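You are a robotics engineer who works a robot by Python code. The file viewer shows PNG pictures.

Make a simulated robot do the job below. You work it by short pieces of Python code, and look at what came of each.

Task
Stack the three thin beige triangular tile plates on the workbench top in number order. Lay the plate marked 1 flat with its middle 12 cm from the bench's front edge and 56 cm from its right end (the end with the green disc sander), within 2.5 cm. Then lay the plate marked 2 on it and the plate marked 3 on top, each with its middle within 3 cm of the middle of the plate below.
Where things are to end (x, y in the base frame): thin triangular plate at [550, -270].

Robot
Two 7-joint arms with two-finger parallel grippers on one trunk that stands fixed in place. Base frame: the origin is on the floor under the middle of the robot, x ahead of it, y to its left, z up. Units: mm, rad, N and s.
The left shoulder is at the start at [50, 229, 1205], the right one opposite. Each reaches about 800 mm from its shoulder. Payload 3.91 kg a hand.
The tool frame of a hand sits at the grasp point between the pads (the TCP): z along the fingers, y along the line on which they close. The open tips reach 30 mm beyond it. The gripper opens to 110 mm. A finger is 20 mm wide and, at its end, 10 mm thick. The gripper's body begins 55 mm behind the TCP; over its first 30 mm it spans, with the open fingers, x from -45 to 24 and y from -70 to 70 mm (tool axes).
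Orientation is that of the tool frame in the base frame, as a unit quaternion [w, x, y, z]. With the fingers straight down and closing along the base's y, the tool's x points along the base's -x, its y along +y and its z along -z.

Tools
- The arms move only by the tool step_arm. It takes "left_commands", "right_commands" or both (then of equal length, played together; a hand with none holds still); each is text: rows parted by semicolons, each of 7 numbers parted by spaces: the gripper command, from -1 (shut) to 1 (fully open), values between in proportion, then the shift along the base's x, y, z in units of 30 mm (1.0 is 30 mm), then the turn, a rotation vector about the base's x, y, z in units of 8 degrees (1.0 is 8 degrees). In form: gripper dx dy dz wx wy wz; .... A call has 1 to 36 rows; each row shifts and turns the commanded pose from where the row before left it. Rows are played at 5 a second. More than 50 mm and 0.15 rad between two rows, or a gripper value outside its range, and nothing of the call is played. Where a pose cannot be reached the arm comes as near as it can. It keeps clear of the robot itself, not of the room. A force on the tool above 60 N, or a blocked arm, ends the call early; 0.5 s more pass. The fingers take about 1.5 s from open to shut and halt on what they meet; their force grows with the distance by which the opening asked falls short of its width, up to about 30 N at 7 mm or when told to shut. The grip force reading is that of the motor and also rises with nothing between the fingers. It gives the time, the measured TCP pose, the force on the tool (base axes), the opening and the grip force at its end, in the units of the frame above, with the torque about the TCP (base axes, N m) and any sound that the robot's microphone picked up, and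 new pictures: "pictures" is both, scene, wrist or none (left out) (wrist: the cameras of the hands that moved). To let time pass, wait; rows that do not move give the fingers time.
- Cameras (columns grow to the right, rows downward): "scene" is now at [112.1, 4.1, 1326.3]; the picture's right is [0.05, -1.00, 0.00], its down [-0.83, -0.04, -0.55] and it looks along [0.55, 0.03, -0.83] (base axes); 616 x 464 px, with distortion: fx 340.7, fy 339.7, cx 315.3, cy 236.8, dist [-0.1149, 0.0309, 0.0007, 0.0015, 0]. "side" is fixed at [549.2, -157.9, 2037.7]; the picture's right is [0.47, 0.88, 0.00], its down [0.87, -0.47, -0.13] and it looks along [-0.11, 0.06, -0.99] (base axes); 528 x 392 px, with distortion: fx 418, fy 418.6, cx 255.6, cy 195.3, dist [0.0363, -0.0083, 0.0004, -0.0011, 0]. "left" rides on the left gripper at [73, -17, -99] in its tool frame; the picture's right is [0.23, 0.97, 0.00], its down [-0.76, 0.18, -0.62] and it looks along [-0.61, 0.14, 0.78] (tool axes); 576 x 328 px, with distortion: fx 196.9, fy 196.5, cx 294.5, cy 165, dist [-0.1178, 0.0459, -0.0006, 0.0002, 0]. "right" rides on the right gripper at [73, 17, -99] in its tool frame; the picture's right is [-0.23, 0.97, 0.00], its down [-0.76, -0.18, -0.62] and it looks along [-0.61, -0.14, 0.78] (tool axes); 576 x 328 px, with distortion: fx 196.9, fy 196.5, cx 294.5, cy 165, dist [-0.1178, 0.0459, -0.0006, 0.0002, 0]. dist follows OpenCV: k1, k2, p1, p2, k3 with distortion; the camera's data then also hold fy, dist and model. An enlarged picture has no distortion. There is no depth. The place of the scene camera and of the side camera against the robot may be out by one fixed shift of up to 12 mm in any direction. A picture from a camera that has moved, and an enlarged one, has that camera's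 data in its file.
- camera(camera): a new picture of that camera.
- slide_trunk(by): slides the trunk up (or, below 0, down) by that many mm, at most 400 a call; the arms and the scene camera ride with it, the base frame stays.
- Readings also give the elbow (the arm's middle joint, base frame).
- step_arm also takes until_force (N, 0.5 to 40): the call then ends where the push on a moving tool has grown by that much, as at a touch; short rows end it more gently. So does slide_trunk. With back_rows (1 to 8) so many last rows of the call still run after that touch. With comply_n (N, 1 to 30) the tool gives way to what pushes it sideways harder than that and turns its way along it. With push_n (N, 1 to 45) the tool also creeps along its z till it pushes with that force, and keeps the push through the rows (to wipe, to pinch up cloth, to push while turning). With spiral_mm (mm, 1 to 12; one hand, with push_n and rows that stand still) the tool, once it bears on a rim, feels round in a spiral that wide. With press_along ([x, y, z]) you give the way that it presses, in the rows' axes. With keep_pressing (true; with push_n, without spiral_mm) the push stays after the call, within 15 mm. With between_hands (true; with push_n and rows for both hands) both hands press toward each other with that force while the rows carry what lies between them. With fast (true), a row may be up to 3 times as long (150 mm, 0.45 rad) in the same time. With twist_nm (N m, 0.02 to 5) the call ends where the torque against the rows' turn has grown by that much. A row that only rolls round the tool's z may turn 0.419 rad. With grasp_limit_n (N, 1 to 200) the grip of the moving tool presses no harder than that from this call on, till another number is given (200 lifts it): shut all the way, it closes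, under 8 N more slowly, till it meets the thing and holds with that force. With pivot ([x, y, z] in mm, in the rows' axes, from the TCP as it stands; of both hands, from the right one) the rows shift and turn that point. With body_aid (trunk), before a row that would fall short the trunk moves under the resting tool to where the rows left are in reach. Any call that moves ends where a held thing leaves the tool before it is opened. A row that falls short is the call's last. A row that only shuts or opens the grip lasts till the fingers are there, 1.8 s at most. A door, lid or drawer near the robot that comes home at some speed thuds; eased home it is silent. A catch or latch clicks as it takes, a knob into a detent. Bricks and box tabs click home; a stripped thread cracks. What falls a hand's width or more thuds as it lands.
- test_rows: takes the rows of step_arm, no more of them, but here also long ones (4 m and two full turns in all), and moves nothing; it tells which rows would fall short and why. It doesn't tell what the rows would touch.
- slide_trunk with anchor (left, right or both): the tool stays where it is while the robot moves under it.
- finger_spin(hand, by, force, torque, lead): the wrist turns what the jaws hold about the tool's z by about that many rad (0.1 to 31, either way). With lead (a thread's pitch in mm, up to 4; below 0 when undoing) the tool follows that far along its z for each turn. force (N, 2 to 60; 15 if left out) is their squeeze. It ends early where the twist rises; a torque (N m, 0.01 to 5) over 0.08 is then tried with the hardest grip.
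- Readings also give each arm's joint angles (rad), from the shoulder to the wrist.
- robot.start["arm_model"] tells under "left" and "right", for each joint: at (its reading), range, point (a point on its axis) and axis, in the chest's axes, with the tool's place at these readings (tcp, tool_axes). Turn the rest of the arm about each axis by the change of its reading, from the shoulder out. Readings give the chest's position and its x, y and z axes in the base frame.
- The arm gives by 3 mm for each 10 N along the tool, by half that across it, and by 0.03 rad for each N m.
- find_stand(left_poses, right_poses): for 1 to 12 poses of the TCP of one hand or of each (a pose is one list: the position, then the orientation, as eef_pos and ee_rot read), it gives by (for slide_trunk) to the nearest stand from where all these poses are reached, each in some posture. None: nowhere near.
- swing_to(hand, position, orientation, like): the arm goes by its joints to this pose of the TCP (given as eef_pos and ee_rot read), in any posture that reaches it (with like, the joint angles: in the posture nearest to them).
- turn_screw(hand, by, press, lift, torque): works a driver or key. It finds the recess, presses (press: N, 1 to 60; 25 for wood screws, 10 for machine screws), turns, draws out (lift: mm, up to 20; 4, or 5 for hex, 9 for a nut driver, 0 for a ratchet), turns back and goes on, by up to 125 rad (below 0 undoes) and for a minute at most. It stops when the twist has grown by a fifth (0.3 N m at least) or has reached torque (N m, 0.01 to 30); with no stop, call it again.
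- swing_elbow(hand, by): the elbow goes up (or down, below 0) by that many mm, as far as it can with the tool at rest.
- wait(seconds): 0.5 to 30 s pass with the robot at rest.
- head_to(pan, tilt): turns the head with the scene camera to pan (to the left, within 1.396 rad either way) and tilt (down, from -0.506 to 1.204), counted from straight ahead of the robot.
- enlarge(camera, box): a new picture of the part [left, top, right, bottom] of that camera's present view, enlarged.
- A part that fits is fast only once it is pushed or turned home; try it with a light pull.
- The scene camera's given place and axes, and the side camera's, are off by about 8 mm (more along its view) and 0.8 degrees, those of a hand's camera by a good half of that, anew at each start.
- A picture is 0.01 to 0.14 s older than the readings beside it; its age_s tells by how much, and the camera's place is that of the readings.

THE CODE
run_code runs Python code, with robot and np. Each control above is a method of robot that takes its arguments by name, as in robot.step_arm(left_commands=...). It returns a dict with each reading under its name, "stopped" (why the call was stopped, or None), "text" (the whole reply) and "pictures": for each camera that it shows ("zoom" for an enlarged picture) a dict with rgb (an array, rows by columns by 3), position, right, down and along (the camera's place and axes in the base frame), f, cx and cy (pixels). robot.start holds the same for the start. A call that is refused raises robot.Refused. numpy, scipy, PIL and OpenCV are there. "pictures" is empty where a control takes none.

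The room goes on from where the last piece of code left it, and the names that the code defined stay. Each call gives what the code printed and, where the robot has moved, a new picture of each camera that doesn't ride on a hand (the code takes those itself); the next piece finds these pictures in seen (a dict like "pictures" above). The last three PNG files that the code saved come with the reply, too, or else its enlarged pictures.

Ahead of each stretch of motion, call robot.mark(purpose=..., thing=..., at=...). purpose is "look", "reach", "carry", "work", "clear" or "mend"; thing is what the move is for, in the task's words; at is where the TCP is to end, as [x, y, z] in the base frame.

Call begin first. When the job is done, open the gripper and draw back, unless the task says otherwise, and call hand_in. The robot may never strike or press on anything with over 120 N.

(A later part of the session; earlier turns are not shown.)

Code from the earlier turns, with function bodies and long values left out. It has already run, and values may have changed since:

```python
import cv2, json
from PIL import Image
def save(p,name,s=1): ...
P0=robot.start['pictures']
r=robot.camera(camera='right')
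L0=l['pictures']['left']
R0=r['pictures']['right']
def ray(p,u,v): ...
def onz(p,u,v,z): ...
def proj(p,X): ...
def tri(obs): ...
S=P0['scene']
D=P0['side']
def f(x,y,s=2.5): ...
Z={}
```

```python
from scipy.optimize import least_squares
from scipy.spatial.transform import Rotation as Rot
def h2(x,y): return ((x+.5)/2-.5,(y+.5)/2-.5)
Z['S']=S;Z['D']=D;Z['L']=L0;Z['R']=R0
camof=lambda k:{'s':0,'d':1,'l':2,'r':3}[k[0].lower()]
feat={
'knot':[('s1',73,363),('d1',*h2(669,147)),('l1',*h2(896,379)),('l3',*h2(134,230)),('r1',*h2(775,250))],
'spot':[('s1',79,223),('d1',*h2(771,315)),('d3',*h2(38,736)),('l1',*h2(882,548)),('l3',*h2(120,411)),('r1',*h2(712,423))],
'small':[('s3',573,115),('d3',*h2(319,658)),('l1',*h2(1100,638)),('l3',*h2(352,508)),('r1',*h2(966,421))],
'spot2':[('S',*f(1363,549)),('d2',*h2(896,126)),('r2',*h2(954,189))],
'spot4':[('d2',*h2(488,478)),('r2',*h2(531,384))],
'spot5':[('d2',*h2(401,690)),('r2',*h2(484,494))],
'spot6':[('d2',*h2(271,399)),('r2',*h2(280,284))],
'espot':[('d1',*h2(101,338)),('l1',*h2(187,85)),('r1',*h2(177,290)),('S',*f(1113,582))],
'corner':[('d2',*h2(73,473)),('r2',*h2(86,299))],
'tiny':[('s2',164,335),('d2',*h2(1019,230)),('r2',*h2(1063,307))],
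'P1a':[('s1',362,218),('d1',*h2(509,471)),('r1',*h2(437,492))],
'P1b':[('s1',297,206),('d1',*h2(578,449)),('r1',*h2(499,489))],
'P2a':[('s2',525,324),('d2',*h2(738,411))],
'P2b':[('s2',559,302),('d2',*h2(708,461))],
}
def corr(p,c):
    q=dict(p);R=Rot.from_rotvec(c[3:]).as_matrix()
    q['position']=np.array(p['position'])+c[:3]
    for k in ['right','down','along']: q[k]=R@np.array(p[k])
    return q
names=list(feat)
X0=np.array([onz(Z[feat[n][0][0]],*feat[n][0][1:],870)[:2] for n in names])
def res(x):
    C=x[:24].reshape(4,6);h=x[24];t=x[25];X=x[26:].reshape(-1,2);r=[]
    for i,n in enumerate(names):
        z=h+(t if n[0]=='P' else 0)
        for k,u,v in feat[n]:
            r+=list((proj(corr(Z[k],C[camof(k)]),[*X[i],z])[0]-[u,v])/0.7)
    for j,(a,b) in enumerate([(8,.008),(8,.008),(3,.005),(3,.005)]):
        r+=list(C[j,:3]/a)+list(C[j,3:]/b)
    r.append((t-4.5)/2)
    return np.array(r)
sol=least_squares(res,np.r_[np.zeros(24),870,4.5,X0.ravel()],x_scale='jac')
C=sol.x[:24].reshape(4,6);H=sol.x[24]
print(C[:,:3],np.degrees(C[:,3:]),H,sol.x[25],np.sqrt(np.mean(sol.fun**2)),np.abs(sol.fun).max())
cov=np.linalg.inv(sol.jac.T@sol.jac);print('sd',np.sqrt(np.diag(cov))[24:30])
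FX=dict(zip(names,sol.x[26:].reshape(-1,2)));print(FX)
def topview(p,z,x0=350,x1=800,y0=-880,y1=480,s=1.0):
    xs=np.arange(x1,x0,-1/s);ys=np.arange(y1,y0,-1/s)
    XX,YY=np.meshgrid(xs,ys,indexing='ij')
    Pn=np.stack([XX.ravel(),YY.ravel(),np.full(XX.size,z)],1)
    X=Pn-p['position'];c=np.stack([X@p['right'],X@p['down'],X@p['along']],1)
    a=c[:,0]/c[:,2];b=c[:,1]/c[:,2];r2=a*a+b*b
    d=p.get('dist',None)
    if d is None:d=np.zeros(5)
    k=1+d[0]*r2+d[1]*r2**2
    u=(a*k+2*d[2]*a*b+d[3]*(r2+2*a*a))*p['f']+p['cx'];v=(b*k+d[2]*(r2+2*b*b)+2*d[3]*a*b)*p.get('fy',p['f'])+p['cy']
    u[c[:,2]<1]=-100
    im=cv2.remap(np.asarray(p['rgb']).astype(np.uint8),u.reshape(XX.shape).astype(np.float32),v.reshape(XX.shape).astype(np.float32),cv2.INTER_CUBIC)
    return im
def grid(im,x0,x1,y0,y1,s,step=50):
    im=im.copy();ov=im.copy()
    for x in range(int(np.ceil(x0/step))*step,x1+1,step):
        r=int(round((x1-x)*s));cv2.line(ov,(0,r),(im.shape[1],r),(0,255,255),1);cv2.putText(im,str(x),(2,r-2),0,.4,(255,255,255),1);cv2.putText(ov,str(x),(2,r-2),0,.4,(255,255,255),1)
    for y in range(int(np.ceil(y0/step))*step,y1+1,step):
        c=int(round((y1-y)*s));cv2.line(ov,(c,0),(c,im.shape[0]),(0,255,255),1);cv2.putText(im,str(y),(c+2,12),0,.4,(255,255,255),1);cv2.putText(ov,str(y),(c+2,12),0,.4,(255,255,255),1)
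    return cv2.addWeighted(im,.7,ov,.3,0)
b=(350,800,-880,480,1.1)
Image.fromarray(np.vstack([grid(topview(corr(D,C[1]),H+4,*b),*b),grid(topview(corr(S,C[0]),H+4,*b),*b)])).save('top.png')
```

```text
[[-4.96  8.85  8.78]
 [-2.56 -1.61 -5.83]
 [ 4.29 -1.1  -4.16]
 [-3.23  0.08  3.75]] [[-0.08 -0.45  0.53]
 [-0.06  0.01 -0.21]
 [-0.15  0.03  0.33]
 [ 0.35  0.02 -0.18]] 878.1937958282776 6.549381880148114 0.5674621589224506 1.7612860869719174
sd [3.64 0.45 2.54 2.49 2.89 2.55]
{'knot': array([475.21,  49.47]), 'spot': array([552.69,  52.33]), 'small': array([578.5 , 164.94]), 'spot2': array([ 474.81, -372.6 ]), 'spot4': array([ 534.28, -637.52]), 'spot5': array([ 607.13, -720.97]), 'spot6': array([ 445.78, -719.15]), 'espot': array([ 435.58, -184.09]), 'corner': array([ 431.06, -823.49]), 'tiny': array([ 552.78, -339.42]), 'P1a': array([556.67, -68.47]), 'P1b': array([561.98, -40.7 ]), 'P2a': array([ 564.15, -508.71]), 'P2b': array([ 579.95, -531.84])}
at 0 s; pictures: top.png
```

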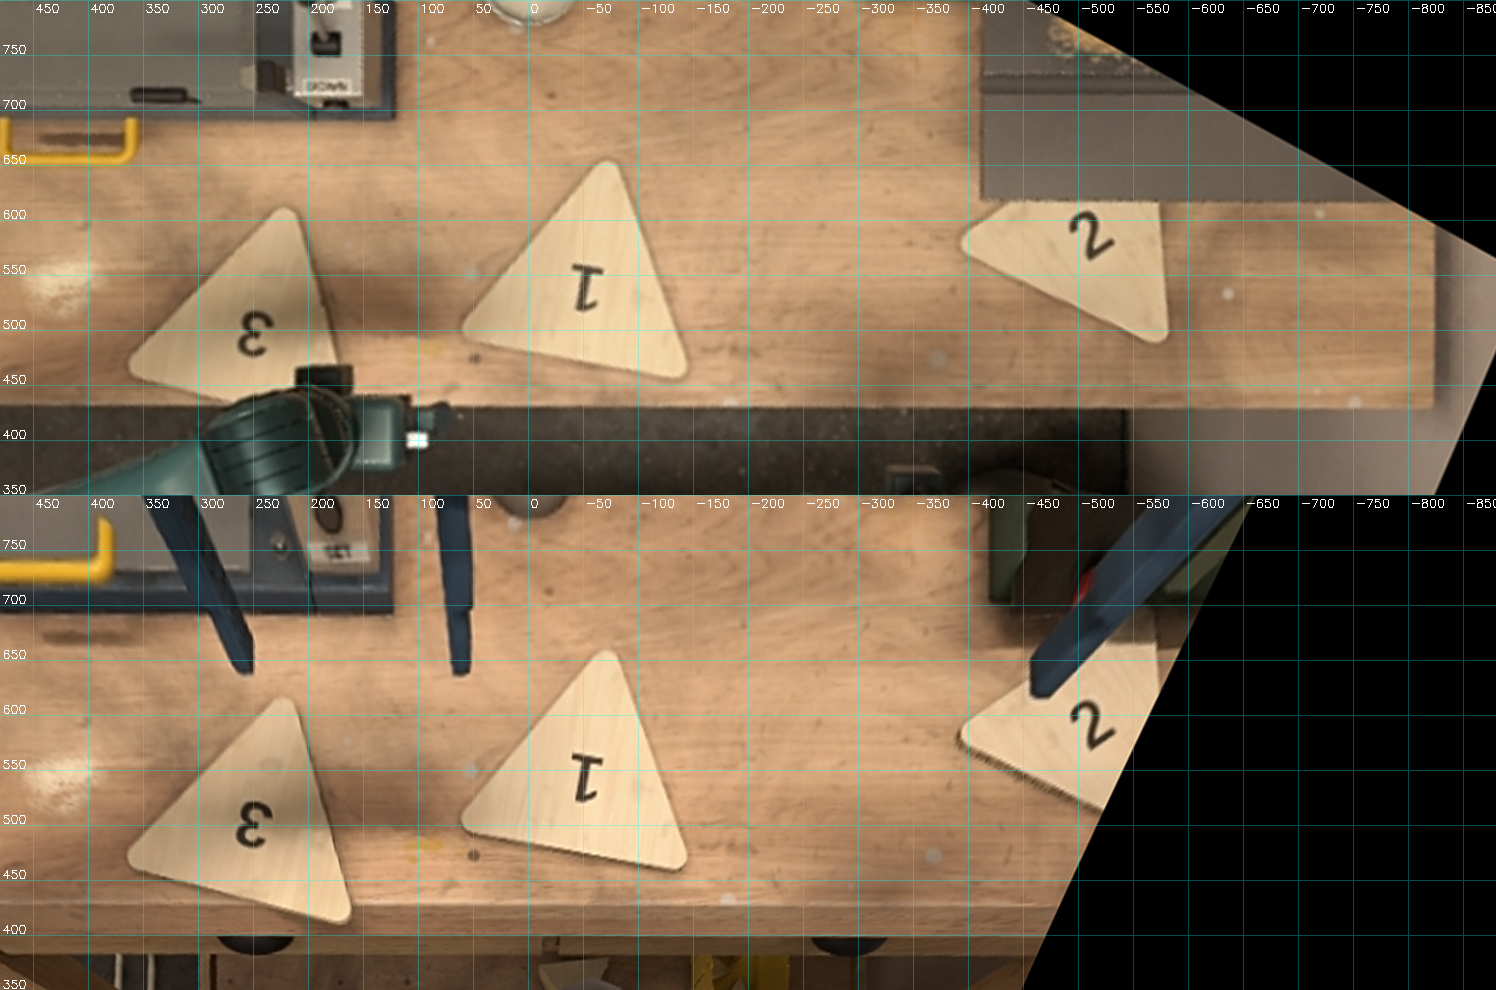

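```python
def res2(x):
    X=x[26:].reshape(-1,2);c=X[names.index('corner')]
    return np.r_[res(x),(c[0]-431)/2,(c[1]+829)/2]
sol=least_squares(res2,sol.x,x_scale='jac')
C=sol.x[:24].reshape(4,6);H=sol.x[24];T=sol.x[25]
print(C[:,:3],np.degrees(C[:,3:]),H,T,np.sqrt(np.mean(sol.fun**2)))
FX=dict(zip(names,sol.x[26:].reshape(-1,2)));print(FX['corner'],FX['espot'])
cz=lambda k:corr(Z[k],C[camof(k)])
# outlines by hand-picked edge points (zoom px, 2x for side)
def line(p,a,b,z):
    A=onz(p,*a,z)[:2];B=onz(p,*b,z)[:2];d=(B-A)/np.linalg.norm(B-A);n=np.array([-d[1],d[0]]);return n,n@A
def inter(l1,l2): return np.linalg.solve(np.array([l1[0],l2[0]]),[l1[1],l2[1]])
p=cz('d1');zt=H+T
ls=[line(p,h2(254,323),h2(695,181),zt),line(p,h2(734,213),h2(640,682),zt),line(p,h2(592,695),h2(237,372),zt)]
V=np.array([inter(ls[i],ls[(i+1)%3]) for i in range(3)]);c=V.mean(0)
print('P1',c,V,np.linalg.norm(V-c,axis=1),np.degrees(np.arctan2(*(V-c).T[::-1])))
for t in [(230,345),(722,186),(615,704)]: print(np.linalg.norm(onz(p,*h2(*t),zt)[:2]-c))
print('table corner',tri([(cz('S'),*f(1425,243)),(cz('d2'),*h2(950,416))]))
print('table corner b',tri([(cz('S'),*f(1420,258)),(cz('d2'),*h2(958,414))]))
print('red',tri([(cz('s2'),393,120),(cz('r2'),*h2(892,514))]))
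for px in [(355,335),(210,215),(70,130),(0,30),(330,270),(120,0)]: print(px,onz(cz('D'),*f(*px),900),onz(cz('D'),*f(*px),0))
Z['s4']=robot.enlarge(camera='scene',box=[456,0,616,160])['pictures']['zoom'];save(Z['s4'],'s4.png',2)
Z['d4']=robot.enlarge(camera='side',box=[0,0,240,180])['pictures']['zoom'];save(Z['d4'],'d4.png',2)
Z['s5']=robot.enlarge(camera='scene',box=[170,40,340,160])['pictures']['zoom'];save(Z['s5'],'s5.png',2)
```

```text
[[-6.12  9.04  8.92]
 [-1.91 -0.85 -2.07]
 [ 4.39 -1.01 -4.69]
 [-3.6  -1.27  3.72]] [[-0.1  -0.45  0.5 ]
 [-0.15  0.   -0.22]
 [-0.15  0.03  0.31]
 [ 0.32  0.03 -0.21]] 876.2119498856285 6.585956078978919 0.5678258777270202
[ 431.15 -828.5 ] [ 435.88 -185.24]
P1 [539.87 -51.98] [[ 496.55   70.56]
 [ 667.24  -75.94]
 [ 455.81 -150.57]] [129.98 129.61 129.56] [ 109.47  -10.65 -130.45]
118.25407608715457
118.06555698347994
118.4785489343562
table corner (array([ 611.64, -380.11, 1033.7 ]), [2.4, 2.4])
table corner b (array([ 612.07, -380.92, 1022.56]), [0.2, 0.2])
red (array([ 650.54, -459.57,  921.11]), [9.2, 9.2])
(355, 335) [ 114.83 -288.75  900.  ] [-227.9  -391.78    0.  ]
(210, 215) [ -85.4  -369.74  900.  ] [-586.82 -536.95    0.  ]
(70, 130) [-248.5 -464.5  900. ] [-879.18 -706.81    0.  ]
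(0, 30) [-393.29 -483.35  900.  ] [-1138.72  -740.59     0.  ]
(330, 270) [  34.83 -279.95  900.  ] [-371.31 -376.      0.  ]
(120, 0) [-363.84 -348.31  900.  ] [-1085.93  -498.54     0.  ]
at 0 s; pictures: s4.png, d4.png, s5.png
```

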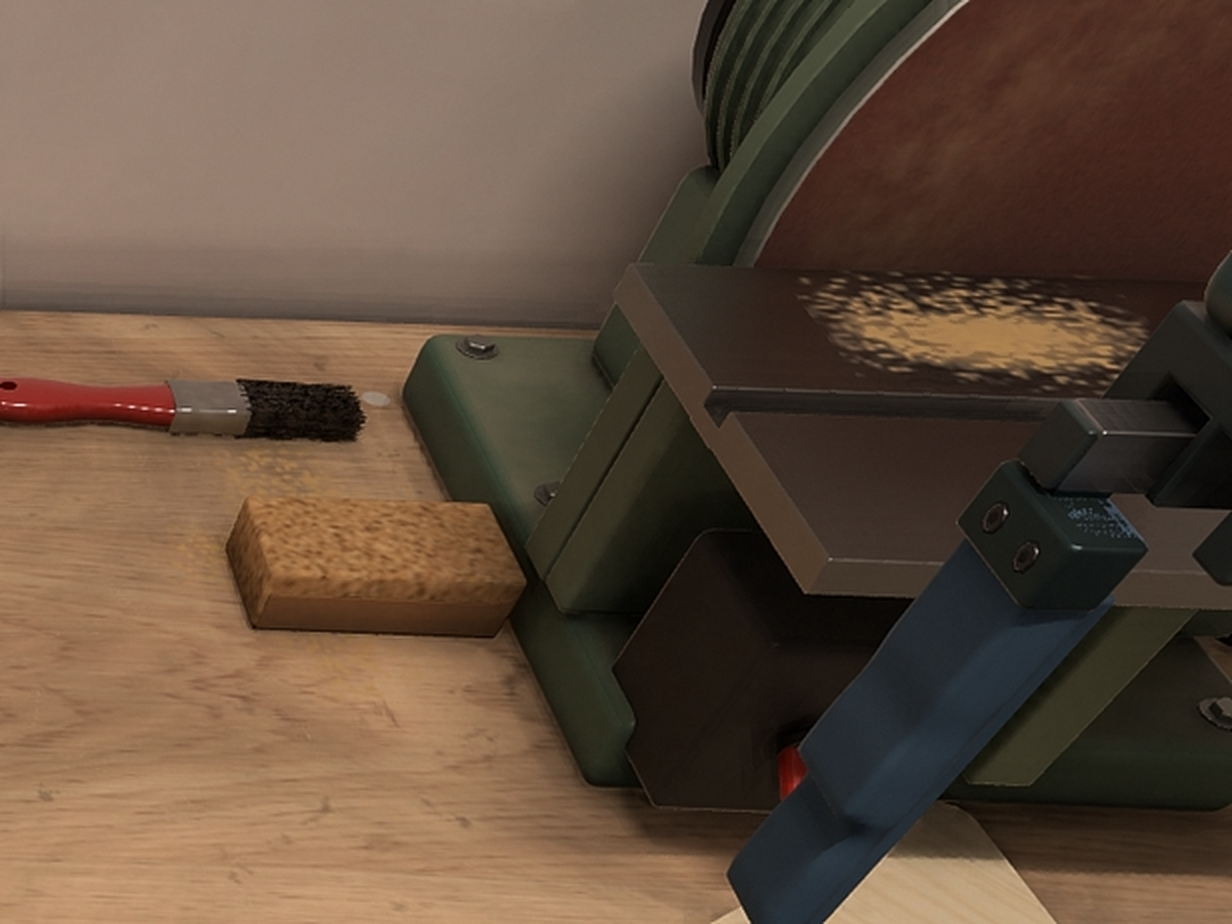

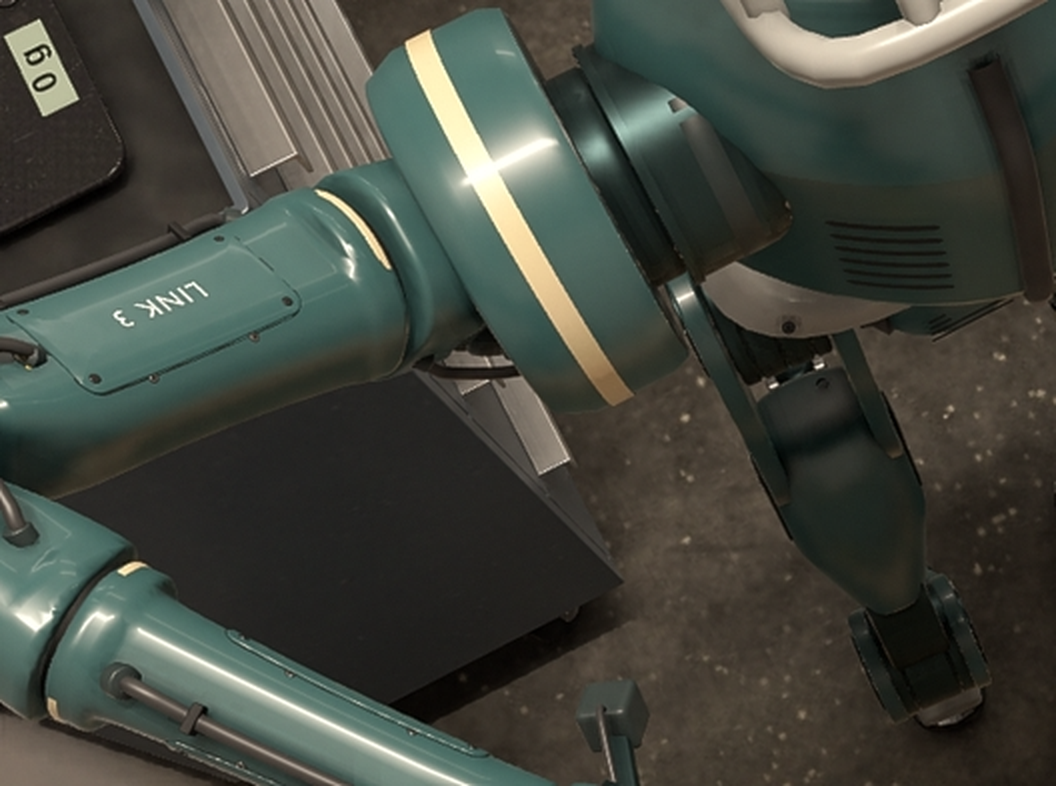

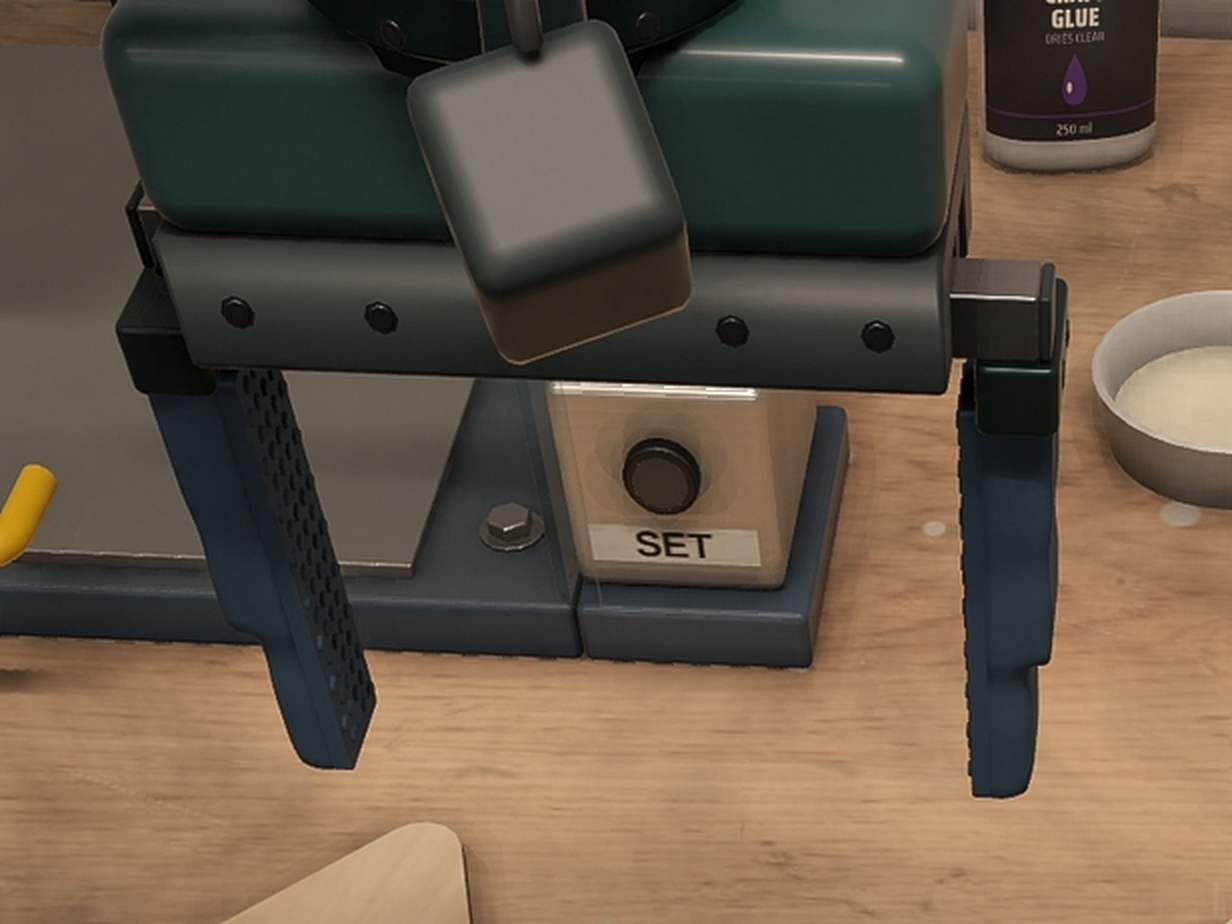

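```python
from scipy.optimize import minimize
from scipy.ndimage import gaussian_filter, map_coordinates
from scipy.spatial.transform import Slerp
RI=64.9;RC=11.5
def outline(c,n=30):
    pts=[];nr=[]
    for k in range(3):
        a=np.radians(c[2]+60+120*k);nn=np.array([np.cos(a),np.sin(a)]);t=np.array([-nn[1],nn[0]]);L=(RI-RC)*np.sqrt(3)
        for s in np.linspace(-L,L,n): pts.append(np.array(c[:2])+RI*nn+s*t);nr.append(nn)
        b=np.radians(c[2]+120*(k+1));cc=np.array(c[:2])+2*(RI-RC)*np.array([np.cos(b),np.sin(b)])
        for e in np.linspace(-40,40,5):
            m=np.array([np.cos(b+np.radians(e)),np.sin(b+np.radians(e))]);pts.append(cc+RC*m);nr.append(m)
    return np.array(pts),np.array(nr)
def fitplate(p,c0,z,name=None,wide=True):
    im=np.asarray(p['rgb']).astype(float)
    F=gaussian_filter(np.log(im[...,1]+8)-0.6*np.log(im[...,0]+8),0.7)
    def sc(c,d):
        P,N=outline(c);P3=lambda Q:np.c_[Q,np.full(len(Q),z)]
        a=proj(p,P3(P-d*N));b=proj(p,P3(P+d*N))
        g=map_coordinates(F,a.T[::-1],order=1,mode='nearest')-map_coordinates(F,b.T[::-1],order=1,mode='nearest')
        return -np.mean(np.clip(g,-.1,.2))
    c=np.array(c0,float)
    for d in ([8,4,1.5] if wide else [2,1.2]):
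        c=minimize(sc,c,args=(d,),method='Nelder-Mead',options=dict(initial_simplex=np.vstack([c,c+np.diag([d,d,d/2])]),xatol=.05,fatol=1e-6)).x
    if name: draw(p,[(c,z)],name)
    return c
def draw(p,lst,name,s=2):
    im=cv2.resize(np.asarray(p['rgb']).astype(np.uint8),None,fx=s,fy=s,interpolation=cv2.INTER_CUBIC)
    for c,z in lst:
        P,_=outline(c)
        for u in proj(p,np.c_[P,np.full(len(P),z)]): cv2.circle(im,tuple(int(round((q+.5)*s-.5)) for q in u),1,(0,0,255),-1)
    Image.fromarray(im).save(name)
zt=H+T
p1=fitplate(cz('d1'),[540,-52,229.5],zt);print(p1,fitplate(cz('s1'),p1,zt))
p2=fitplate(cz('d2'),[585,-512,213],zt,'f2.png');print(p2,fitplate(cz('s2'),p2,zt))
p3=fitplate(cz('s3'),[497,252,226],zt,'f3.png');print(p3,fitplate(cz('d3'),p3,zt),fitplate(cz('l3'),p3,zt))
def Rq(q): return Rot.from_quat([q[1],q[2],q[3],q[0]])
def qR(R): q=R.as_quat();return [q[3],q[0],q[1],q[2]]
def Rdown(yaw): return Rot.from_euler('z',yaw,degrees=True)*Rot.from_matrix(np.diag([-1.,1,-1]))
def Rlev(yaw,pitch=0,up=1):
    B=Rot.from_matrix(np.array([[0,up,0],[0,0,up],[1,0,0]],float).T)
    return Rot.from_euler('z',yaw,degrees=True)*Rot.from_euler('y',pitch,degrees=True)*B
def gcmd(w): return float(np.clip(w/55.-1,-1,1))
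def torows(poses,p0,R0):
    out=[]
    for p,R,w in poses:
        d=(np.array(p)-p0)/30;r=np.degrees((R*R0.inv()).as_rotvec())/8
        out.append(' '.join('%.4f'%v for v in [gcmd(w),*d,*r]));p0=np.array(p,float);R0=R
    return '; '.join(out)
st=robot.start
def cur(h): return np.array(st[h+'_eef_pos'],float),Rq(st[h+'_ee_rot'])
for up in (1,-1):
    seq=[([540,-52,950],Rdown(17),90),([540,-52,912],Rdown(17),90),([550,-270,912],Rdown(-17),90),([540,-500,950],Rdown(0),70),([455,-490,912],Rdown(-15),70),([390,-500,960],Rdown(-15),40),([340,-520,880],Rlev(15,0,up),40),([385,-510,880],Rlev(15,0,up),0),([425,-303,910],Rlev(15,15,up),0),([340,-250,900],Rlev(15,0,up),30),([385,70,880],Rlev(15,0,up),30)]
    t=robot.test_rows(right_commands=torows(seq,*cur('right')));print(up,t['text'])
```

```text
[539.79 -52.13 229.51] [539.3  -52.38 229.72]
[ 589.73 -512.37  214.42] [ 590.37 -510.63  214.76]
[497.89 248.86 225.58] [498.69 249.35 224.9 ] [498.97 248.8  225.11]
1 right hand would fall short: row 1, 2, 3, 4, 11 (row 1: joint 1, 2 at its end (1 is at the shoulder); short by 145.0 mm and 0.122 rad; the last pose is in reach with the trunk moved by -100.0 mm; with body_aid the robot looks for a place from which the rows are in reach)
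-1 right hand would fall short: row 1, 2, 3, 4 (row 1: joint 1, 2 at its end (1 is at the shoulder); short by 145.0 mm and 0.122 rad; another posture of the arm reaches the last pose; with body_aid the robot looks for a place from which the rows are in reach)
at 0 s; pictures: scene, side, f2.png, f3.png
```

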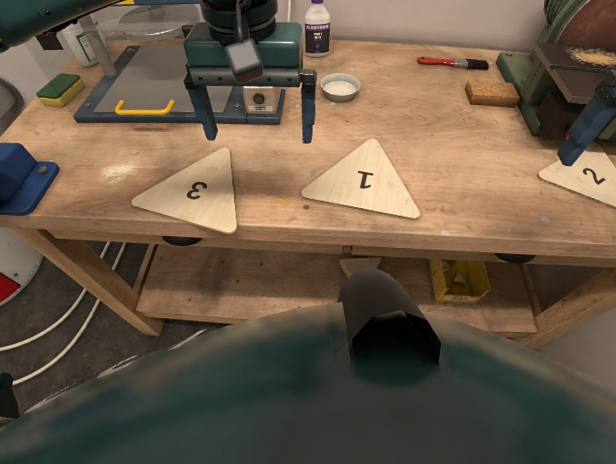

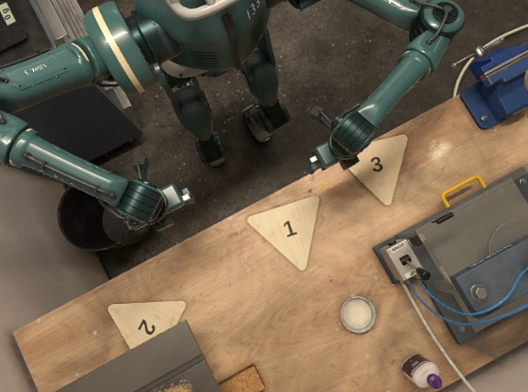

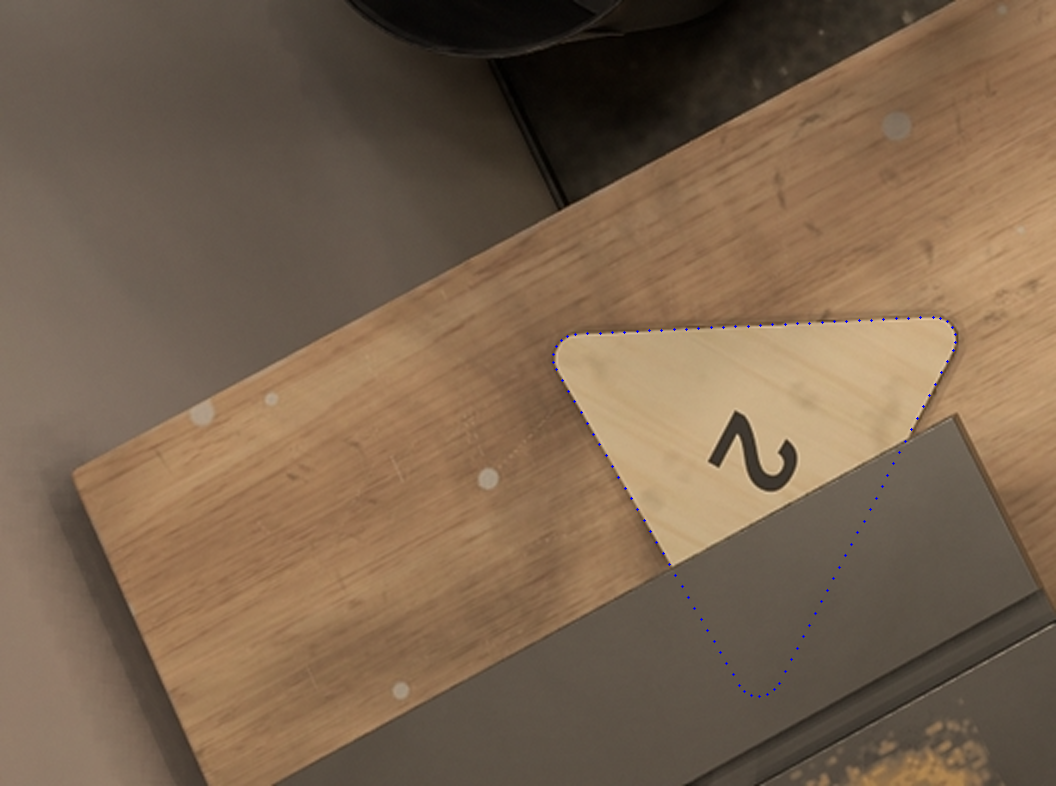

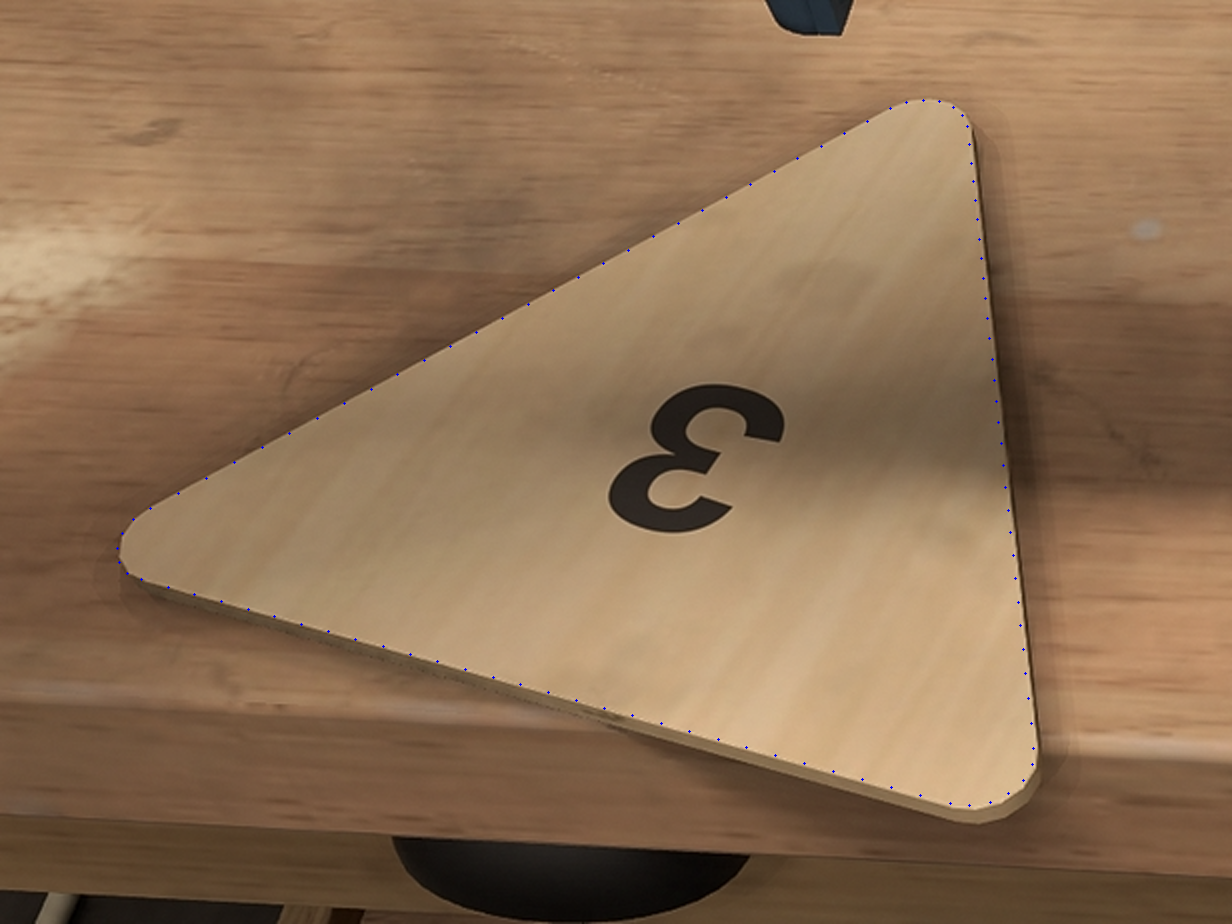

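```python
AM=robot.start['arm_model']
CH=np.array(robot.start['chest position'],float)
def fk(h,q,ch=None,full=False):
    m=AM[h];R=np.eye(3);t=np.zeros(3);pts=[];axs=[]
    for i in range(7):
        p=np.array(m['point'][i]);a=np.array(m['axis'][i]);a=a/np.linalg.norm(a)
        pts.append(R@p+t);axs.append(R@a)
        Ri=cv2.Rodrigues(a*(q[i]-m['at'][i]))[0]
        t=t+R@(p-Ri@p);R=R@Ri
    ch=CH if ch is None else ch
    P=R@np.array(m['tcp'])+t+ch;RR=R@np.array(m['tool_axes']).T
    if full: return P,RR,np.array(pts)+ch,np.array(axs)
    return P,RR
LO=np.array(AM['right']['range'])[:,0];HI=np.array(AM['right']['range'])[:,1]
def ik(h,p,R,q0,ch=None,it=80,marg=0.03):
    q=np.array(q0,float);Rm=R.as_matrix()
    for _ in range(it):
        P,RR,pts,ax=fk(h,q,ch,True)
        e=np.r_[(np.array(p)-P)/300,cv2.Rodrigues(Rm@RR.T)[0].ravel()]
        if np.linalg.norm(e)<1e-4: break
        J=np.vstack([np.cross(ax,P-pts).T/300,ax.T])
        dq=J.T@np.linalg.solve(J@J.T+1e-3*np.eye(6),e)
        dq*=min(1,.3/np.abs(dq).max());q=np.clip(q+dq,LO+marg,HI-marg)
    return q,np.linalg.norm(e)
rng=np.random.default_rng(0)
def sols(h,p,R,n=60,ch=None):
    out=[]
    for _ in range(n):
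        q,e=ik(h,p,R,rng.uniform(LO,HI),ch)
        if e<1e-3: out.append(q)
    return np.array(out)
def show(h,p,R,n=60,ch=None):
    s=sols(h,p,R,n,ch);print(h,p,len(s))
    if not len(s): return s
    key=[(q[1]>1.57,q[5]>0) for q in s]
    for k in set(key):
        ss=s[[kk==k for kk in key]];mg=np.minimum(ss-LO,HI-ss).min(1)
        for i in np.argsort(-mg)[:2]: print('   ',ss[i],'marg %.2f'%mg[i],'elbow',fk(h,ss[i],ch,True)[2][3].round())
    return s
qr0=np.array(st['right_joint angles']);ql0=np.array(st['left_joint angles'])
print(fk('right',qr0))
show('right',[540,-52,912],Rdown(17));show('right',[550,-270,912],Rdown(-17));show('right',[540,-510,912],Rdown(0))
for up in (1,-1):
    print('up',up)
    show('right',[395,-530,880],Rlev(15,0,up));show('right',[425,-303,910],Rlev(15,15,up));show('right',[395,70,880],Rlev(25,0,up))
    show('left',[395,250,880],Rlev(0,0,up));show('left',[430,-240,905],Rlev(-15,15,up))
```

```text
(array([ 378.57, -296.66, 1133.64]), array([[-1.,  0.,  0.],
       [ 0.,  1., -0.],
       [-0., -0., -1.]]))
right [540, -52, 912] 14
    [ 1.36  0.23 -1.57  1.17 -1.74  1.45 -2.49] marg 0.51 elbow [ 350. -281. 1142.]
    [ 1.29  0.23 -1.45  1.17 -1.84  1.52 -2.51] marg 0.49 elbow [ 345. -280. 1124.]
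    [ 1.44  0.23 -1.7   1.17  1.51 -1.37  0.66] marg 0.63 elbow [ 353. -280. 1162.]
    [ 1.4   0.23 -1.63  1.17  1.45 -1.41  0.65] marg 0.59 elbow [ 351. -281. 1151.]
right [550, -270, 912] 26
    [ 1.51  0.7  -1.81  1.29 -1.54  1.29 -2.26] marg 0.72 elbow [ 299. -413. 1185.]
    [ 1.23  0.7  -1.34  1.29 -1.82  1.51 -2.28] marg 0.50 elbow [ 287. -414. 1126.]
    [ 1.66  0.65 -2.07  1.29  1.78 -1.16  0.87] marg 0.49 elbow [ 307. -404. 1217.]
    [ 1.16  0.68 -1.21  1.29  1.24 -1.57  0.84] marg 0.44 elbow [ 284. -410. 1110.]
right [540, -510, 912] 21
    [1.31 0.1  1.46 0.83 1.85 1.5  2.21] marg 0.51 elbow [ 347. -281. 1129.]
    [1.33 0.1  1.51 0.83 1.8  1.48 2.2 ] marg 0.50 elbow [ 348. -281. 1134.]
    [ 1.49  0.91 -1.85  0.83  1.77 -1.28 -0.1 ] marg 0.71 elbow [ 254. -462. 1183.]
    [ 1.21  0.9  -1.22  0.83  1.37 -1.46 -0.1 ] marg 0.54 elbow [ 246. -461. 1138.]
up 1
right [395, -530, 880] 33
    [ 0.09  1.41 -1.13  1.33  1.16  1.1   1.82] marg 0.91 elbow [  64. -532. 1138.]
    [ 0.11  1.41 -1.15  1.33  1.16  1.1   1.81] marg 0.91 elbow [  66. -532. 1139.]
    [ 2.83  1.8   2.54  1.33 -2.14 -1.01 -1.27] marg 0.03 elbow [  41. -529. 1122.]
    [2.83 1.8  2.54 1.33 1.   1.01 1.87] marg 0.03 elbow [  41. -529. 1122.]
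    [ 0.25  1.42 -1.33  1.33 -1.95 -1.12 -1.34] marg 0.88 elbow [  71. -533. 1142.]
    [-0.22  1.37 -0.74  1.33 -2.09 -1.03 -1.29] marg 0.77 elbow [  48. -530. 1128.]
right [425, -303, 910] 35
    [-0.31  1.21 -0.43  2.1   2.18  0.44  0.38] marg 0.41 elbow [  32. -516. 1087.]
    [-0.12  1.3  -0.68  2.1   2.12  0.54  0.51] marg 0.41 elbow [  55. -525. 1110.]
    [-0.37  0.16  0.33  2.1   1.05 -0.66  0.78] marg 0.41 elbow [ -42. -285.  914.]
    [-0.48  0.85 -0.05  2.1  -0.17 -0.21  2.48] marg 0.41 elbow [ -27. -461. 1013.]
right [395, 70, 880] 24
    [ 0.55  0.3  -1.64  1.72  2.02  1.12  0.19] marg 0.71 elbow [ 206. -303.  947.]
    [ 0.59  0.3  -1.68  1.72  2.05  1.15  0.2 ] marg 0.70 elbow [ 215. -302.  952.]
    [ 1.03  0.13 -2.2   1.72 -0.76 -1.54 -2.65] marg 0.36 elbow [ 309. -253. 1035.]
    [ 0.85  0.23 -1.99  1.72 -0.91 -1.38 -2.78] marg 0.22 elbow [ 275. -282.  997.]
left [395, 250, 880] 32
    [-0.54  0.15 -0.03  2.01  0.82  0.14 -2.28] marg 0.50 elbow [-90. 274. 931.]
    [-0.54  0.13 -0.02  2.01  0.72  0.13 -2.18] marg 0.50 elbow [-91. 269. 931.]
    [ 2.83  2.35  2.54  2.01  1.69  0.81 -2.73] marg 0.03 elbow [ -3. 440. 984.]
    [ 2.83  2.35  2.54  2.01  1.69  0.81 -2.73] marg 0.03 elbow [ -3. 440. 984.]
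    [ 0.66  1.03 -1.83  2.01 -1.14 -1.43  0.6 ] marg 0.50 elbow [ 154.  484. 1062.]
    [ 0.56  1.04 -1.71  2.01 -1.16 -1.38  0.58] marg 0.50 elbow [ 140.  486. 1055.]
left [430, -240, 905] 8
    [ 0.5  -0.36 -1.37  1.17  2.31  1.16  2.97] marg 0.03 elbow [190. 102. 959.]
    [ 0.91 -0.37 -1.83  1.17  2.8   1.38 -2.97] marg 0.03 elbow [ 269.   99. 1028.]
    [ 0.59 -0.35 -1.46  1.17 -0.74 -1.21 -0.11] marg 0.05 elbow [209. 105. 969.]
    [ 0.57 -0.35 -1.45  1.17 -0.75 -1.21 -0.12] marg 0.05 elbow [206. 104. 967.]
up -1
right [395, -530, 880] 34
    [-0.14  1.38 -0.84  1.33  1.08  1.05 -1.3 ] marg 0.96 elbow [  53. -531. 1131.]
    [-0.25  0.46  0.68  1.33 -0.97  0.99 -0.16] marg 0.86 elbow [  -4. -377.  937.]
    [ 2.94  1.77  2.39  1.33 -2.09 -1.04  1.85] marg 0.03 elbow [  49. -530. 1128.]
    [ 2.94  1.77  2.39  1.33 -2.09 -1.04  1.85] marg 0.03 elbow [  49. -530. 1128.]
    [ 2.9   1.78  2.44  1.33  1.04  1.03 -1.28] marg 0.07 elbow [  46. -530. 1126.]
    [ 2.93  1.77  2.39  1.33  1.05  1.04 -1.29] marg 0.03 elbow [  49. -530. 1128.]
    [ 0.26  1.42 -1.33  1.33 -1.94 -1.12  1.8 ] marg 0.88 elbow [  72. -533. 1142.]
    [ 0.42  1.42 -1.52  1.33 -1.91 -1.15  1.79] marg 0.86 elbow [  77. -533. 1145.]
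right [425, -303, 910] 39
    [ 0.15  1.36 -0.99  2.1   2.1   0.61 -2.55] marg 0.41 elbow [  73. -529. 1126.]
    [-0.35  0.11  0.36  2.1  -2.09  0.71  0.74] marg 0.41 elbow [ -38. -270.  910.]
    [-0.35  0.12  0.36  2.1   1.05 -0.7  -2.4 ] marg 0.41 elbow [ -39. -273.  910.]
    [-0.48  0.68  0.05  2.1   0.51 -0.24 -1.46] marg 0.41 elbow [ -43. -425.  982.]
right [395, 70, 880] 18
    [ 0.92  0.2  -2.08  1.72  2.29  1.45 -2.73] marg 0.27 elbow [ 289. -272. 1012.]
    [-0.39 -0.27 -0.48  1.72 -0.64  0.09 -1.34] marg 0.13 elbow [ -46. -138.  924.]
    [ 0.45  0.31 -1.52  1.72 -1.18 -1.03  0.14] marg 0.71 elbow [ 181. -303.  933.]
    [ 0.43  0.3  -1.5   1.72 -1.19 -1.01  0.13] marg 0.71 elbow [ 176. -303.  931.]
left [395, 250, 880] 22
    [ 2.88  2.31  2.47  2.01 -1.42 -0.86 -2.73] marg 0.09 elbow [  7. 448. 989.]
    [ 2.83  2.35  2.54  2.01 -1.45 -0.81 -2.73] marg 0.03 elbow [ -3. 440. 984.]
    [-0.52  0.34 -0.16  2.01  1.34  0.31  0.46] marg 0.50 elbow [-79. 328. 940.]
    [-0.49  0.48 -0.27  2.01  1.48  0.46  0.4 ] marg 0.50 elbow [-63. 366. 950.]
    [2.92 2.28 2.41 2.01 1.74 0.91 0.43] marg 0.05 elbow [ 18. 455. 995.]
    [2.83 2.35 2.54 2.01 1.69 0.81 0.41] marg 0.03 elbow [ -3. 440. 984.]
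    [-0.54  0.21 -0.07  2.01 -2.05 -0.19 -2.51] marg 0.49 elbow [-88. 293. 934.]
    [ 0.91  0.97 -2.13  2.01 -1.05 -1.56 -2.47] marg 0.43 elbow [ 193.  475. 1079.]
left [430, -240, 905] 15
    [ 0.75 -0.34 -1.64  1.17  2.59  1.31  0.02] marg 0.06 elbow [242. 105. 995.]
    [ 0.61 -0.35 -1.49  1.17  2.43  1.23 -0.09] marg 0.06 elbow [214. 105. 972.]
    [ 0.49 -0.36 -1.35  1.17 -0.86 -1.14  2.96] marg 0.04 elbow [186. 101. 957.]
    [ 0.91 -0.37 -1.83  1.17 -0.34 -1.38 -2.97] marg 0.03 elbow [ 270.   98. 1028.]
at 0 s; pictures: none, as the robot has not moved
```

```python
def jpath(h,qa,qb,n=11):
    for s in np.linspace(0,1,n):
        P,R,pts,ax=fk(h,qa+(qb-qa)*s,None,True)
        print('%.1f'%s,'tcp',P.round(),'z',R[:,2],'wrist',pts[5].round(),'elbow',pts[3].round())
for seed in ([1.44,0.23,-1.7,1.17,1.51,-1.37,0.66],[1.0,0.2,-0.9,1.2,1.0,-1.7,0.6]):
    qb,e=ik('right',[540,-52,945],Rdown(17),seed);print(qb,e);jpath('right',qr0,qb)
for yaw in (17,-20,50,90,-70):
  for pos in ([540,-52,945],):
    print(yaw,robot.test_rows(right_commands=torows([(pos,Rdown(yaw),90)],*cur('right')))['text'])
print(robot.test_rows(left_commands=torows([([540,-52,945],Rdown(17),90),([540,-52,912],Rdown(17),90),([550,-200,912],Rdown(-17),90)],*cur('left')))['text'])
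```

```text
[ 1.49  0.24 -1.68  1.2   1.54 -1.43  0.67] 2.887190939344467e-05
0.0 tcp [ 379. -297. 1134.] z [ 0. -0. -1.] wrist [ 379. -296. 1324.] elbow [ 136. -457. 1397.]
0.1 tcp [ 387. -368. 1133.] z [ 0.09  0.11 -0.99] wrist [ 370. -388. 1321.] elbow [  92. -497. 1356.]
0.2 tcp [ 388. -418. 1105.] z [ 0.14  0.22 -0.96] wrist [ 360. -460. 1289.] elbow [  67. -525. 1299.]
0.3 tcp [ 393. -436. 1058.] z [ 0.17  0.34 -0.92] wrist [ 361. -501. 1234.] elbow [  63. -538. 1236.]
0.4 tcp [ 409. -419. 1005.] z [ 0.15  0.46 -0.88] wrist [ 381. -506. 1172.] elbow [  82. -537. 1176.]
0.5 tcp [ 433. -372.  958.] z [ 0.08  0.54 -0.84] wrist [ 417. -474. 1117.] elbow [ 121. -521. 1126.]
0.6 tcp [ 461. -302.  926.] z [-0.01  0.57 -0.82] wrist [ 462. -411. 1082.] elbow [ 173. -493. 1095.]
0.7 tcp [ 484. -225.  912.] z [-0.1   0.54 -0.84] wrist [ 504. -327. 1071.] elbow [ 231. -452. 1086.]
0.8 tcp [ 503. -152.  911.] z [-0.16  0.42 -0.89] wrist [ 532. -232. 1081.] elbow [ 285. -402. 1100.]
0.9 tcp [519. -93. 922.] z [-0.13  0.23 -0.96] wrist [ 544. -137. 1105.] elbow [ 329. -345. 1132.]
1.0 tcp [540. -52. 945.] z [ 0.  0. -1.] wrist [ 540.  -52. 1135.] elbow [ 354. -285. 1178.]
[ 1.1   0.15 -1.    1.2   0.94 -1.81  0.54] 8.442786145520833e-05
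0.0 tcp [ 379. -297. 1134.] z [ 0. -0. -1.] wrist [ 379. -296. 1324.] elbow [ 136. -457. 1397.]
0.1 tcp [ 391. -369. 1136.] z [ 0.1   0.06 -0.99] wrist [ 373. -380. 1325.] elbow [  98. -498. 1353.]
0.2 tcp [ 393. -427. 1114.] z [ 0.15  0.12 -0.98] wrist [ 365. -449. 1301.] elbow [  74. -525. 1295.]
0.3 tcp [ 396. -460. 1070.] z [ 0.17  0.19 -0.97] wrist [ 364. -495. 1254.] elbow [  67. -538. 1230.]
0.4 tcp [ 406. -462. 1015.] z [ 0.15  0.26 -0.95] wrist [ 378. -512. 1197.] elbow [  80. -536. 1165.]
0.5 tcp [ 426. -433.  961.] z [ 0.1   0.33 -0.94] wrist [ 408. -495. 1140.] elbow [ 110. -518. 1108.]
0.6 tcp [ 455. -377.  919.] z [ 0.03  0.37 -0.93] wrist [ 449. -446. 1096.] elbow [ 153. -487. 1065.]
0.7 tcp [ 485. -302.  896.] z [-0.04  0.36 -0.93] wrist [ 493. -370. 1074.] elbow [ 203. -442. 1039.]
0.8 tcp [ 511. -218.  894.] z [-0.09  0.29 -0.95] wrist [ 529. -273. 1076.] elbow [ 255. -388. 1033.]
0.9 tcp [ 530. -133.  912.] z [-0.09  0.16 -0.98] wrist [ 547. -164. 1098.] elbow [ 299. -326. 1046.]
1.0 tcp [540. -52. 945.] z [ 0.  0. -1.] wrist [ 540.  -52. 1135.] elbow [ 331. -259. 1075.]
17 right hand would fall short: row 1 (row 1: joint 1, 2 at its end (1 is at the shoulder); short by 147.0 mm and 0.122 rad; another posture of the arm reaches the last pose; with body_aid the robot looks for a place from which the rows are in reach)
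-20 right hand would fall short: row 1 (row 1: joint 1, 2 at its end (1 is at the shoulder); short by 147.0 mm and 0.157 rad; another posture of the arm reaches the last pose; with body_aid the robot looks for a place from which the rows are in reach)
50 right hand would fall short: row 1 (row 1: joint 1, 2 at its end (1 is at the shoulder); short by 147.0 mm and 0.367 rad; another posture of the arm reaches the last pose; with body_aid the robot looks for a place from which the rows are in reach)
90 right hand would fall short: row 1 (row 1: joint 1, 2 at its end (1 is at the shoulder); short by 146.0 mm and 0.663 rad; another posture of the arm reaches the last pose; with body_aid the robot looks for a place from which the rows are in reach)
-70 right hand would fall short: row 1 (row 1: joint 1, 2 at its end (1 is at the shoulder); short by 147.0 mm and 0.506 rad; another posture of the arm reaches the last pose; with body_aid the robot looks for a place from which the rows are in reach)
left hand would fall short: row 3 (row 3: joint 2 at its end (1 is at the shoulder); short by 88.0 mm and 0.349 rad; no clear posture reaches the last pose from here; with body_aid the robot looks for a place from which the rows are in reach)
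at 0 s; pictures: scene, side
```

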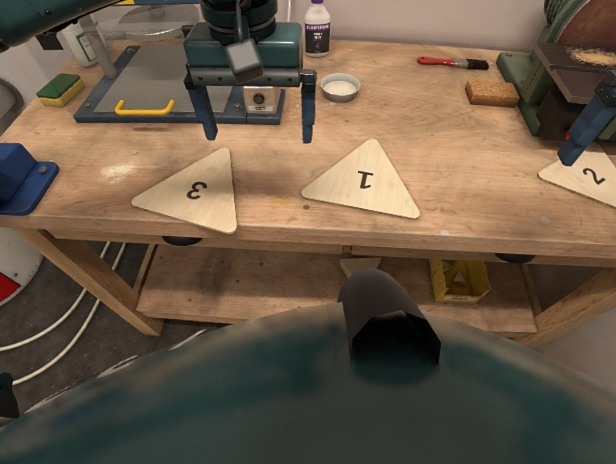

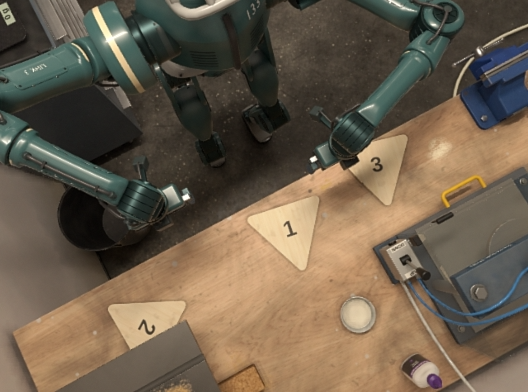

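```python
def lowest(h,qa,qb,w=110):
    best=(1e9,)
    for s in np.linspace(0,1,41):
        P,R=fk(h,qa+(qb-qa)*s)
        z=min((P+R@np.array([x,y,30]))[2] for x in(-10,10) for y in(-w/2-10,w/2+10))
        if z<best[0]: best=(z,s,P.round())
    return best
pA=[528,-95,1025]
qb,e=ik('right',pA,Rdown(17),[1.6,0.3,-1.75,1.3,1.6,-1.5,0.67]);print(qb,e,lowest('right',qr0,qb));jpath('right',qr0,qb)
assert e<1e-3 and lowest('right',qr0,qb)[0]>925
def rep(r,h='right'):
    global st
    st=r
    R=Rq(r[h+'_ee_rot']).as_matrix()
    print('t',r['time_s'],'stopped',r['stopped'],'| pos',r[h+'_eef_pos'],'F',r[h+'_force'],'Tq',r[h+'_wrist_torque'],'w',r[h+'_gripper_width'],'gf',r[h+'_grip_force'])
    print('  y',np.round(R[:,1],4).tolist(),'z',np.round(R[:,2],4).tolist(),'q',r[h+'_joint angles'],'elbow',r[h+'_elbow'],'chest',r['chest position'])
robot.mark(purpose='reach',thing='plate marked 1',at=[540,-52,912])
r=robot.swing_to(hand='right',position=pA,orientation=[float(v) for v in qR(Rdown(17))],like=[float(v) for v in qb]);print(r['text']);rep(r)
```

```text
[ 1.66  0.4  -1.68  1.38  1.67 -1.52  0.67] 6.247537736675903e-07 (np.float64(921.9122059649517), np.float64(0.675), array([ 471., -257.,  983.]))
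0.0 tcp [ 379. -297. 1134.] z [ 0. -0. -1.] wrist [ 379. -296. 1324.] elbow [ 136. -457. 1397.]
0.1 tcp [ 382. -363. 1138.] z [ 0.08  0.1  -0.99] wrist [ 367. -382. 1326.] elbow [  90. -495. 1361.]
0.2 tcp [ 380. -408. 1119.] z [ 0.14  0.21 -0.97] wrist [ 354. -448. 1302.] elbow [  63. -522. 1309.]
0.3 tcp [ 385. -423. 1083.] z [ 0.16  0.34 -0.93] wrist [ 354. -487. 1259.] elbow [  58. -536. 1251.]
0.4 tcp [ 400. -409. 1043.] z [ 0.15  0.45 -0.88] wrist [ 372. -495. 1210.] elbow [  75. -539. 1195.]
0.5 tcp [ 425. -367. 1009.] z [ 0.09  0.54 -0.84] wrist [ 407. -469. 1168.] elbow [ 113. -528. 1151.]
0.6 tcp [ 452. -307.  989.] z [ 0.01  0.57 -0.82] wrist [ 450. -416. 1145.] elbow [ 164. -507. 1125.]
0.7 tcp [ 476. -240.  983.] z [-0.08  0.54 -0.84] wrist [ 491. -342. 1142.] elbow [ 221. -474. 1121.]
0.8 tcp [ 495. -177.  988.] z [-0.13  0.42 -0.9 ] wrist [ 519. -258. 1158.] elbow [ 275. -433. 1140.]
0.9 tcp [ 510. -127. 1001.] z [-0.11  0.24 -0.96] wrist [ 531. -173. 1185.] elbow [ 318. -384. 1178.]
1.0 tcp [ 528.  -95. 1025.] z [ 0.  0. -1.] wrist [ 528.  -95. 1215.] elbow [ 342. -331. 1229.]
Traceback (most recent call last):
  File "code10", line 11, in <module>
    assert e<1e-3 and lowest('right',qr0,qb)[0]>925
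           ^^^^^^^^^^^^^^^^^^^^^^^^^^^^^^^^^^^^^^^^
AssertionError
at 0 s; pictures: none, as the robot has not moved
```

```python
pA=[530,-90,1036]
qb,e=ik('right',pA,Rdown(17),[1.6,0.3,-1.75,1.3,1.6,-1.5,0.67]);print(qb,e,lowest('right',qr0,qb))
assert e<1e-3 and lowest('right',qr0,qb)[0]>925
def rep(r,h='right'):
    global st
    st=r
    R=Rq(r[h+'_ee_rot']).as_matrix()
    print('t',r['time_s'],'stopped',r['stopped'],'| pos',r[h+'_eef_pos'],'F',r[h+'_force'],'Tq',r[h+'_wrist_torque'],'w',r[h+'_gripper_width'],'gf',r[h+'_grip_force'])
    print('  y',np.round(R[:,1],4).tolist(),'z',np.round(R[:,2],4).tolist(),'q',r[h+'_joint angles'],'elbow',r[h+'_elbow'],'chest',r['chest position'])
robot.mark(purpose='reach',thing='plate marked 1',at=[540,-52,912])
r=robot.swing_to(hand='right',position=pA,orientation=[float(v) for v in qR(Rdown(17))],like=[float(v) for v in qb]);print(r['text']);rep(r)
```

```text
[ 1.68  0.38 -1.67  1.36  1.68 -1.54  0.67] 9.077448753586227e-07 (np.float64(927.2768484485309), np.float64(0.675), array([ 474., -255.,  989.]))
time_s: 4.3
left_eef_pos: [441.6, 101.2, 1088.3]
left_ee_rot: [-0.001, 0.0, 1.0, -0.001]
left_force: [0.4, 0.3, -1.1]
left_wrist_torque: [-0.01, 0.04, 0.01]
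left_gripper_width: 110.1
left_grip_force: 0.2
left_joint angles: [1.635, 0.548, -1.421, 1.766, -1.482, 1.738, -1.913]
left_elbow: [323.2, 373.9, 1229.5]
right_eef_pos: [529.8, -90.3, 1038.7]
right_ee_rot: [0.002, -0.15, 0.989, -0.001]
right_force: [0.3, 0.5, 0.5]
right_wrist_torque: [0.01, 0.04, 0.01]
right_gripper_width: 110.0
right_grip_force: 0.1
right_joint angles: [1.653, 0.384, -1.63, 1.36, 1.646, -1.559, 0.674]
right_elbow: [342.8, -327.5, 1229.9]
trunk travel left (down, up): [-425.0, 78.0]
chest position: [1.1, -0.7, 1208.2]
chest axes: [[1.0, 0.0001, -0.0008], [-0.0001, 1.0, 0.0001], [0.0008, -0.0001, 1.0]]
head pan, tilt: [0.049, 0.986]
t 4.3 stopped None | pos [529.8, -90.3, 1038.7] F [0.3, 0.5, 0.5] Tq [0.01, 0.04, 0.01] w 110.0 gf 0.1
  y [-0.2965, 0.955, -0.0026] z [0.0043, -0.0014, -1.0] q [1.653, 0.384, -1.63, 1.36, 1.646, -1.559, 0.674] elbow [342.8, -327.5, 1229.9] chest [1.1, -0.7, 1208.2]
at 4 s; pictures: scene, side
```

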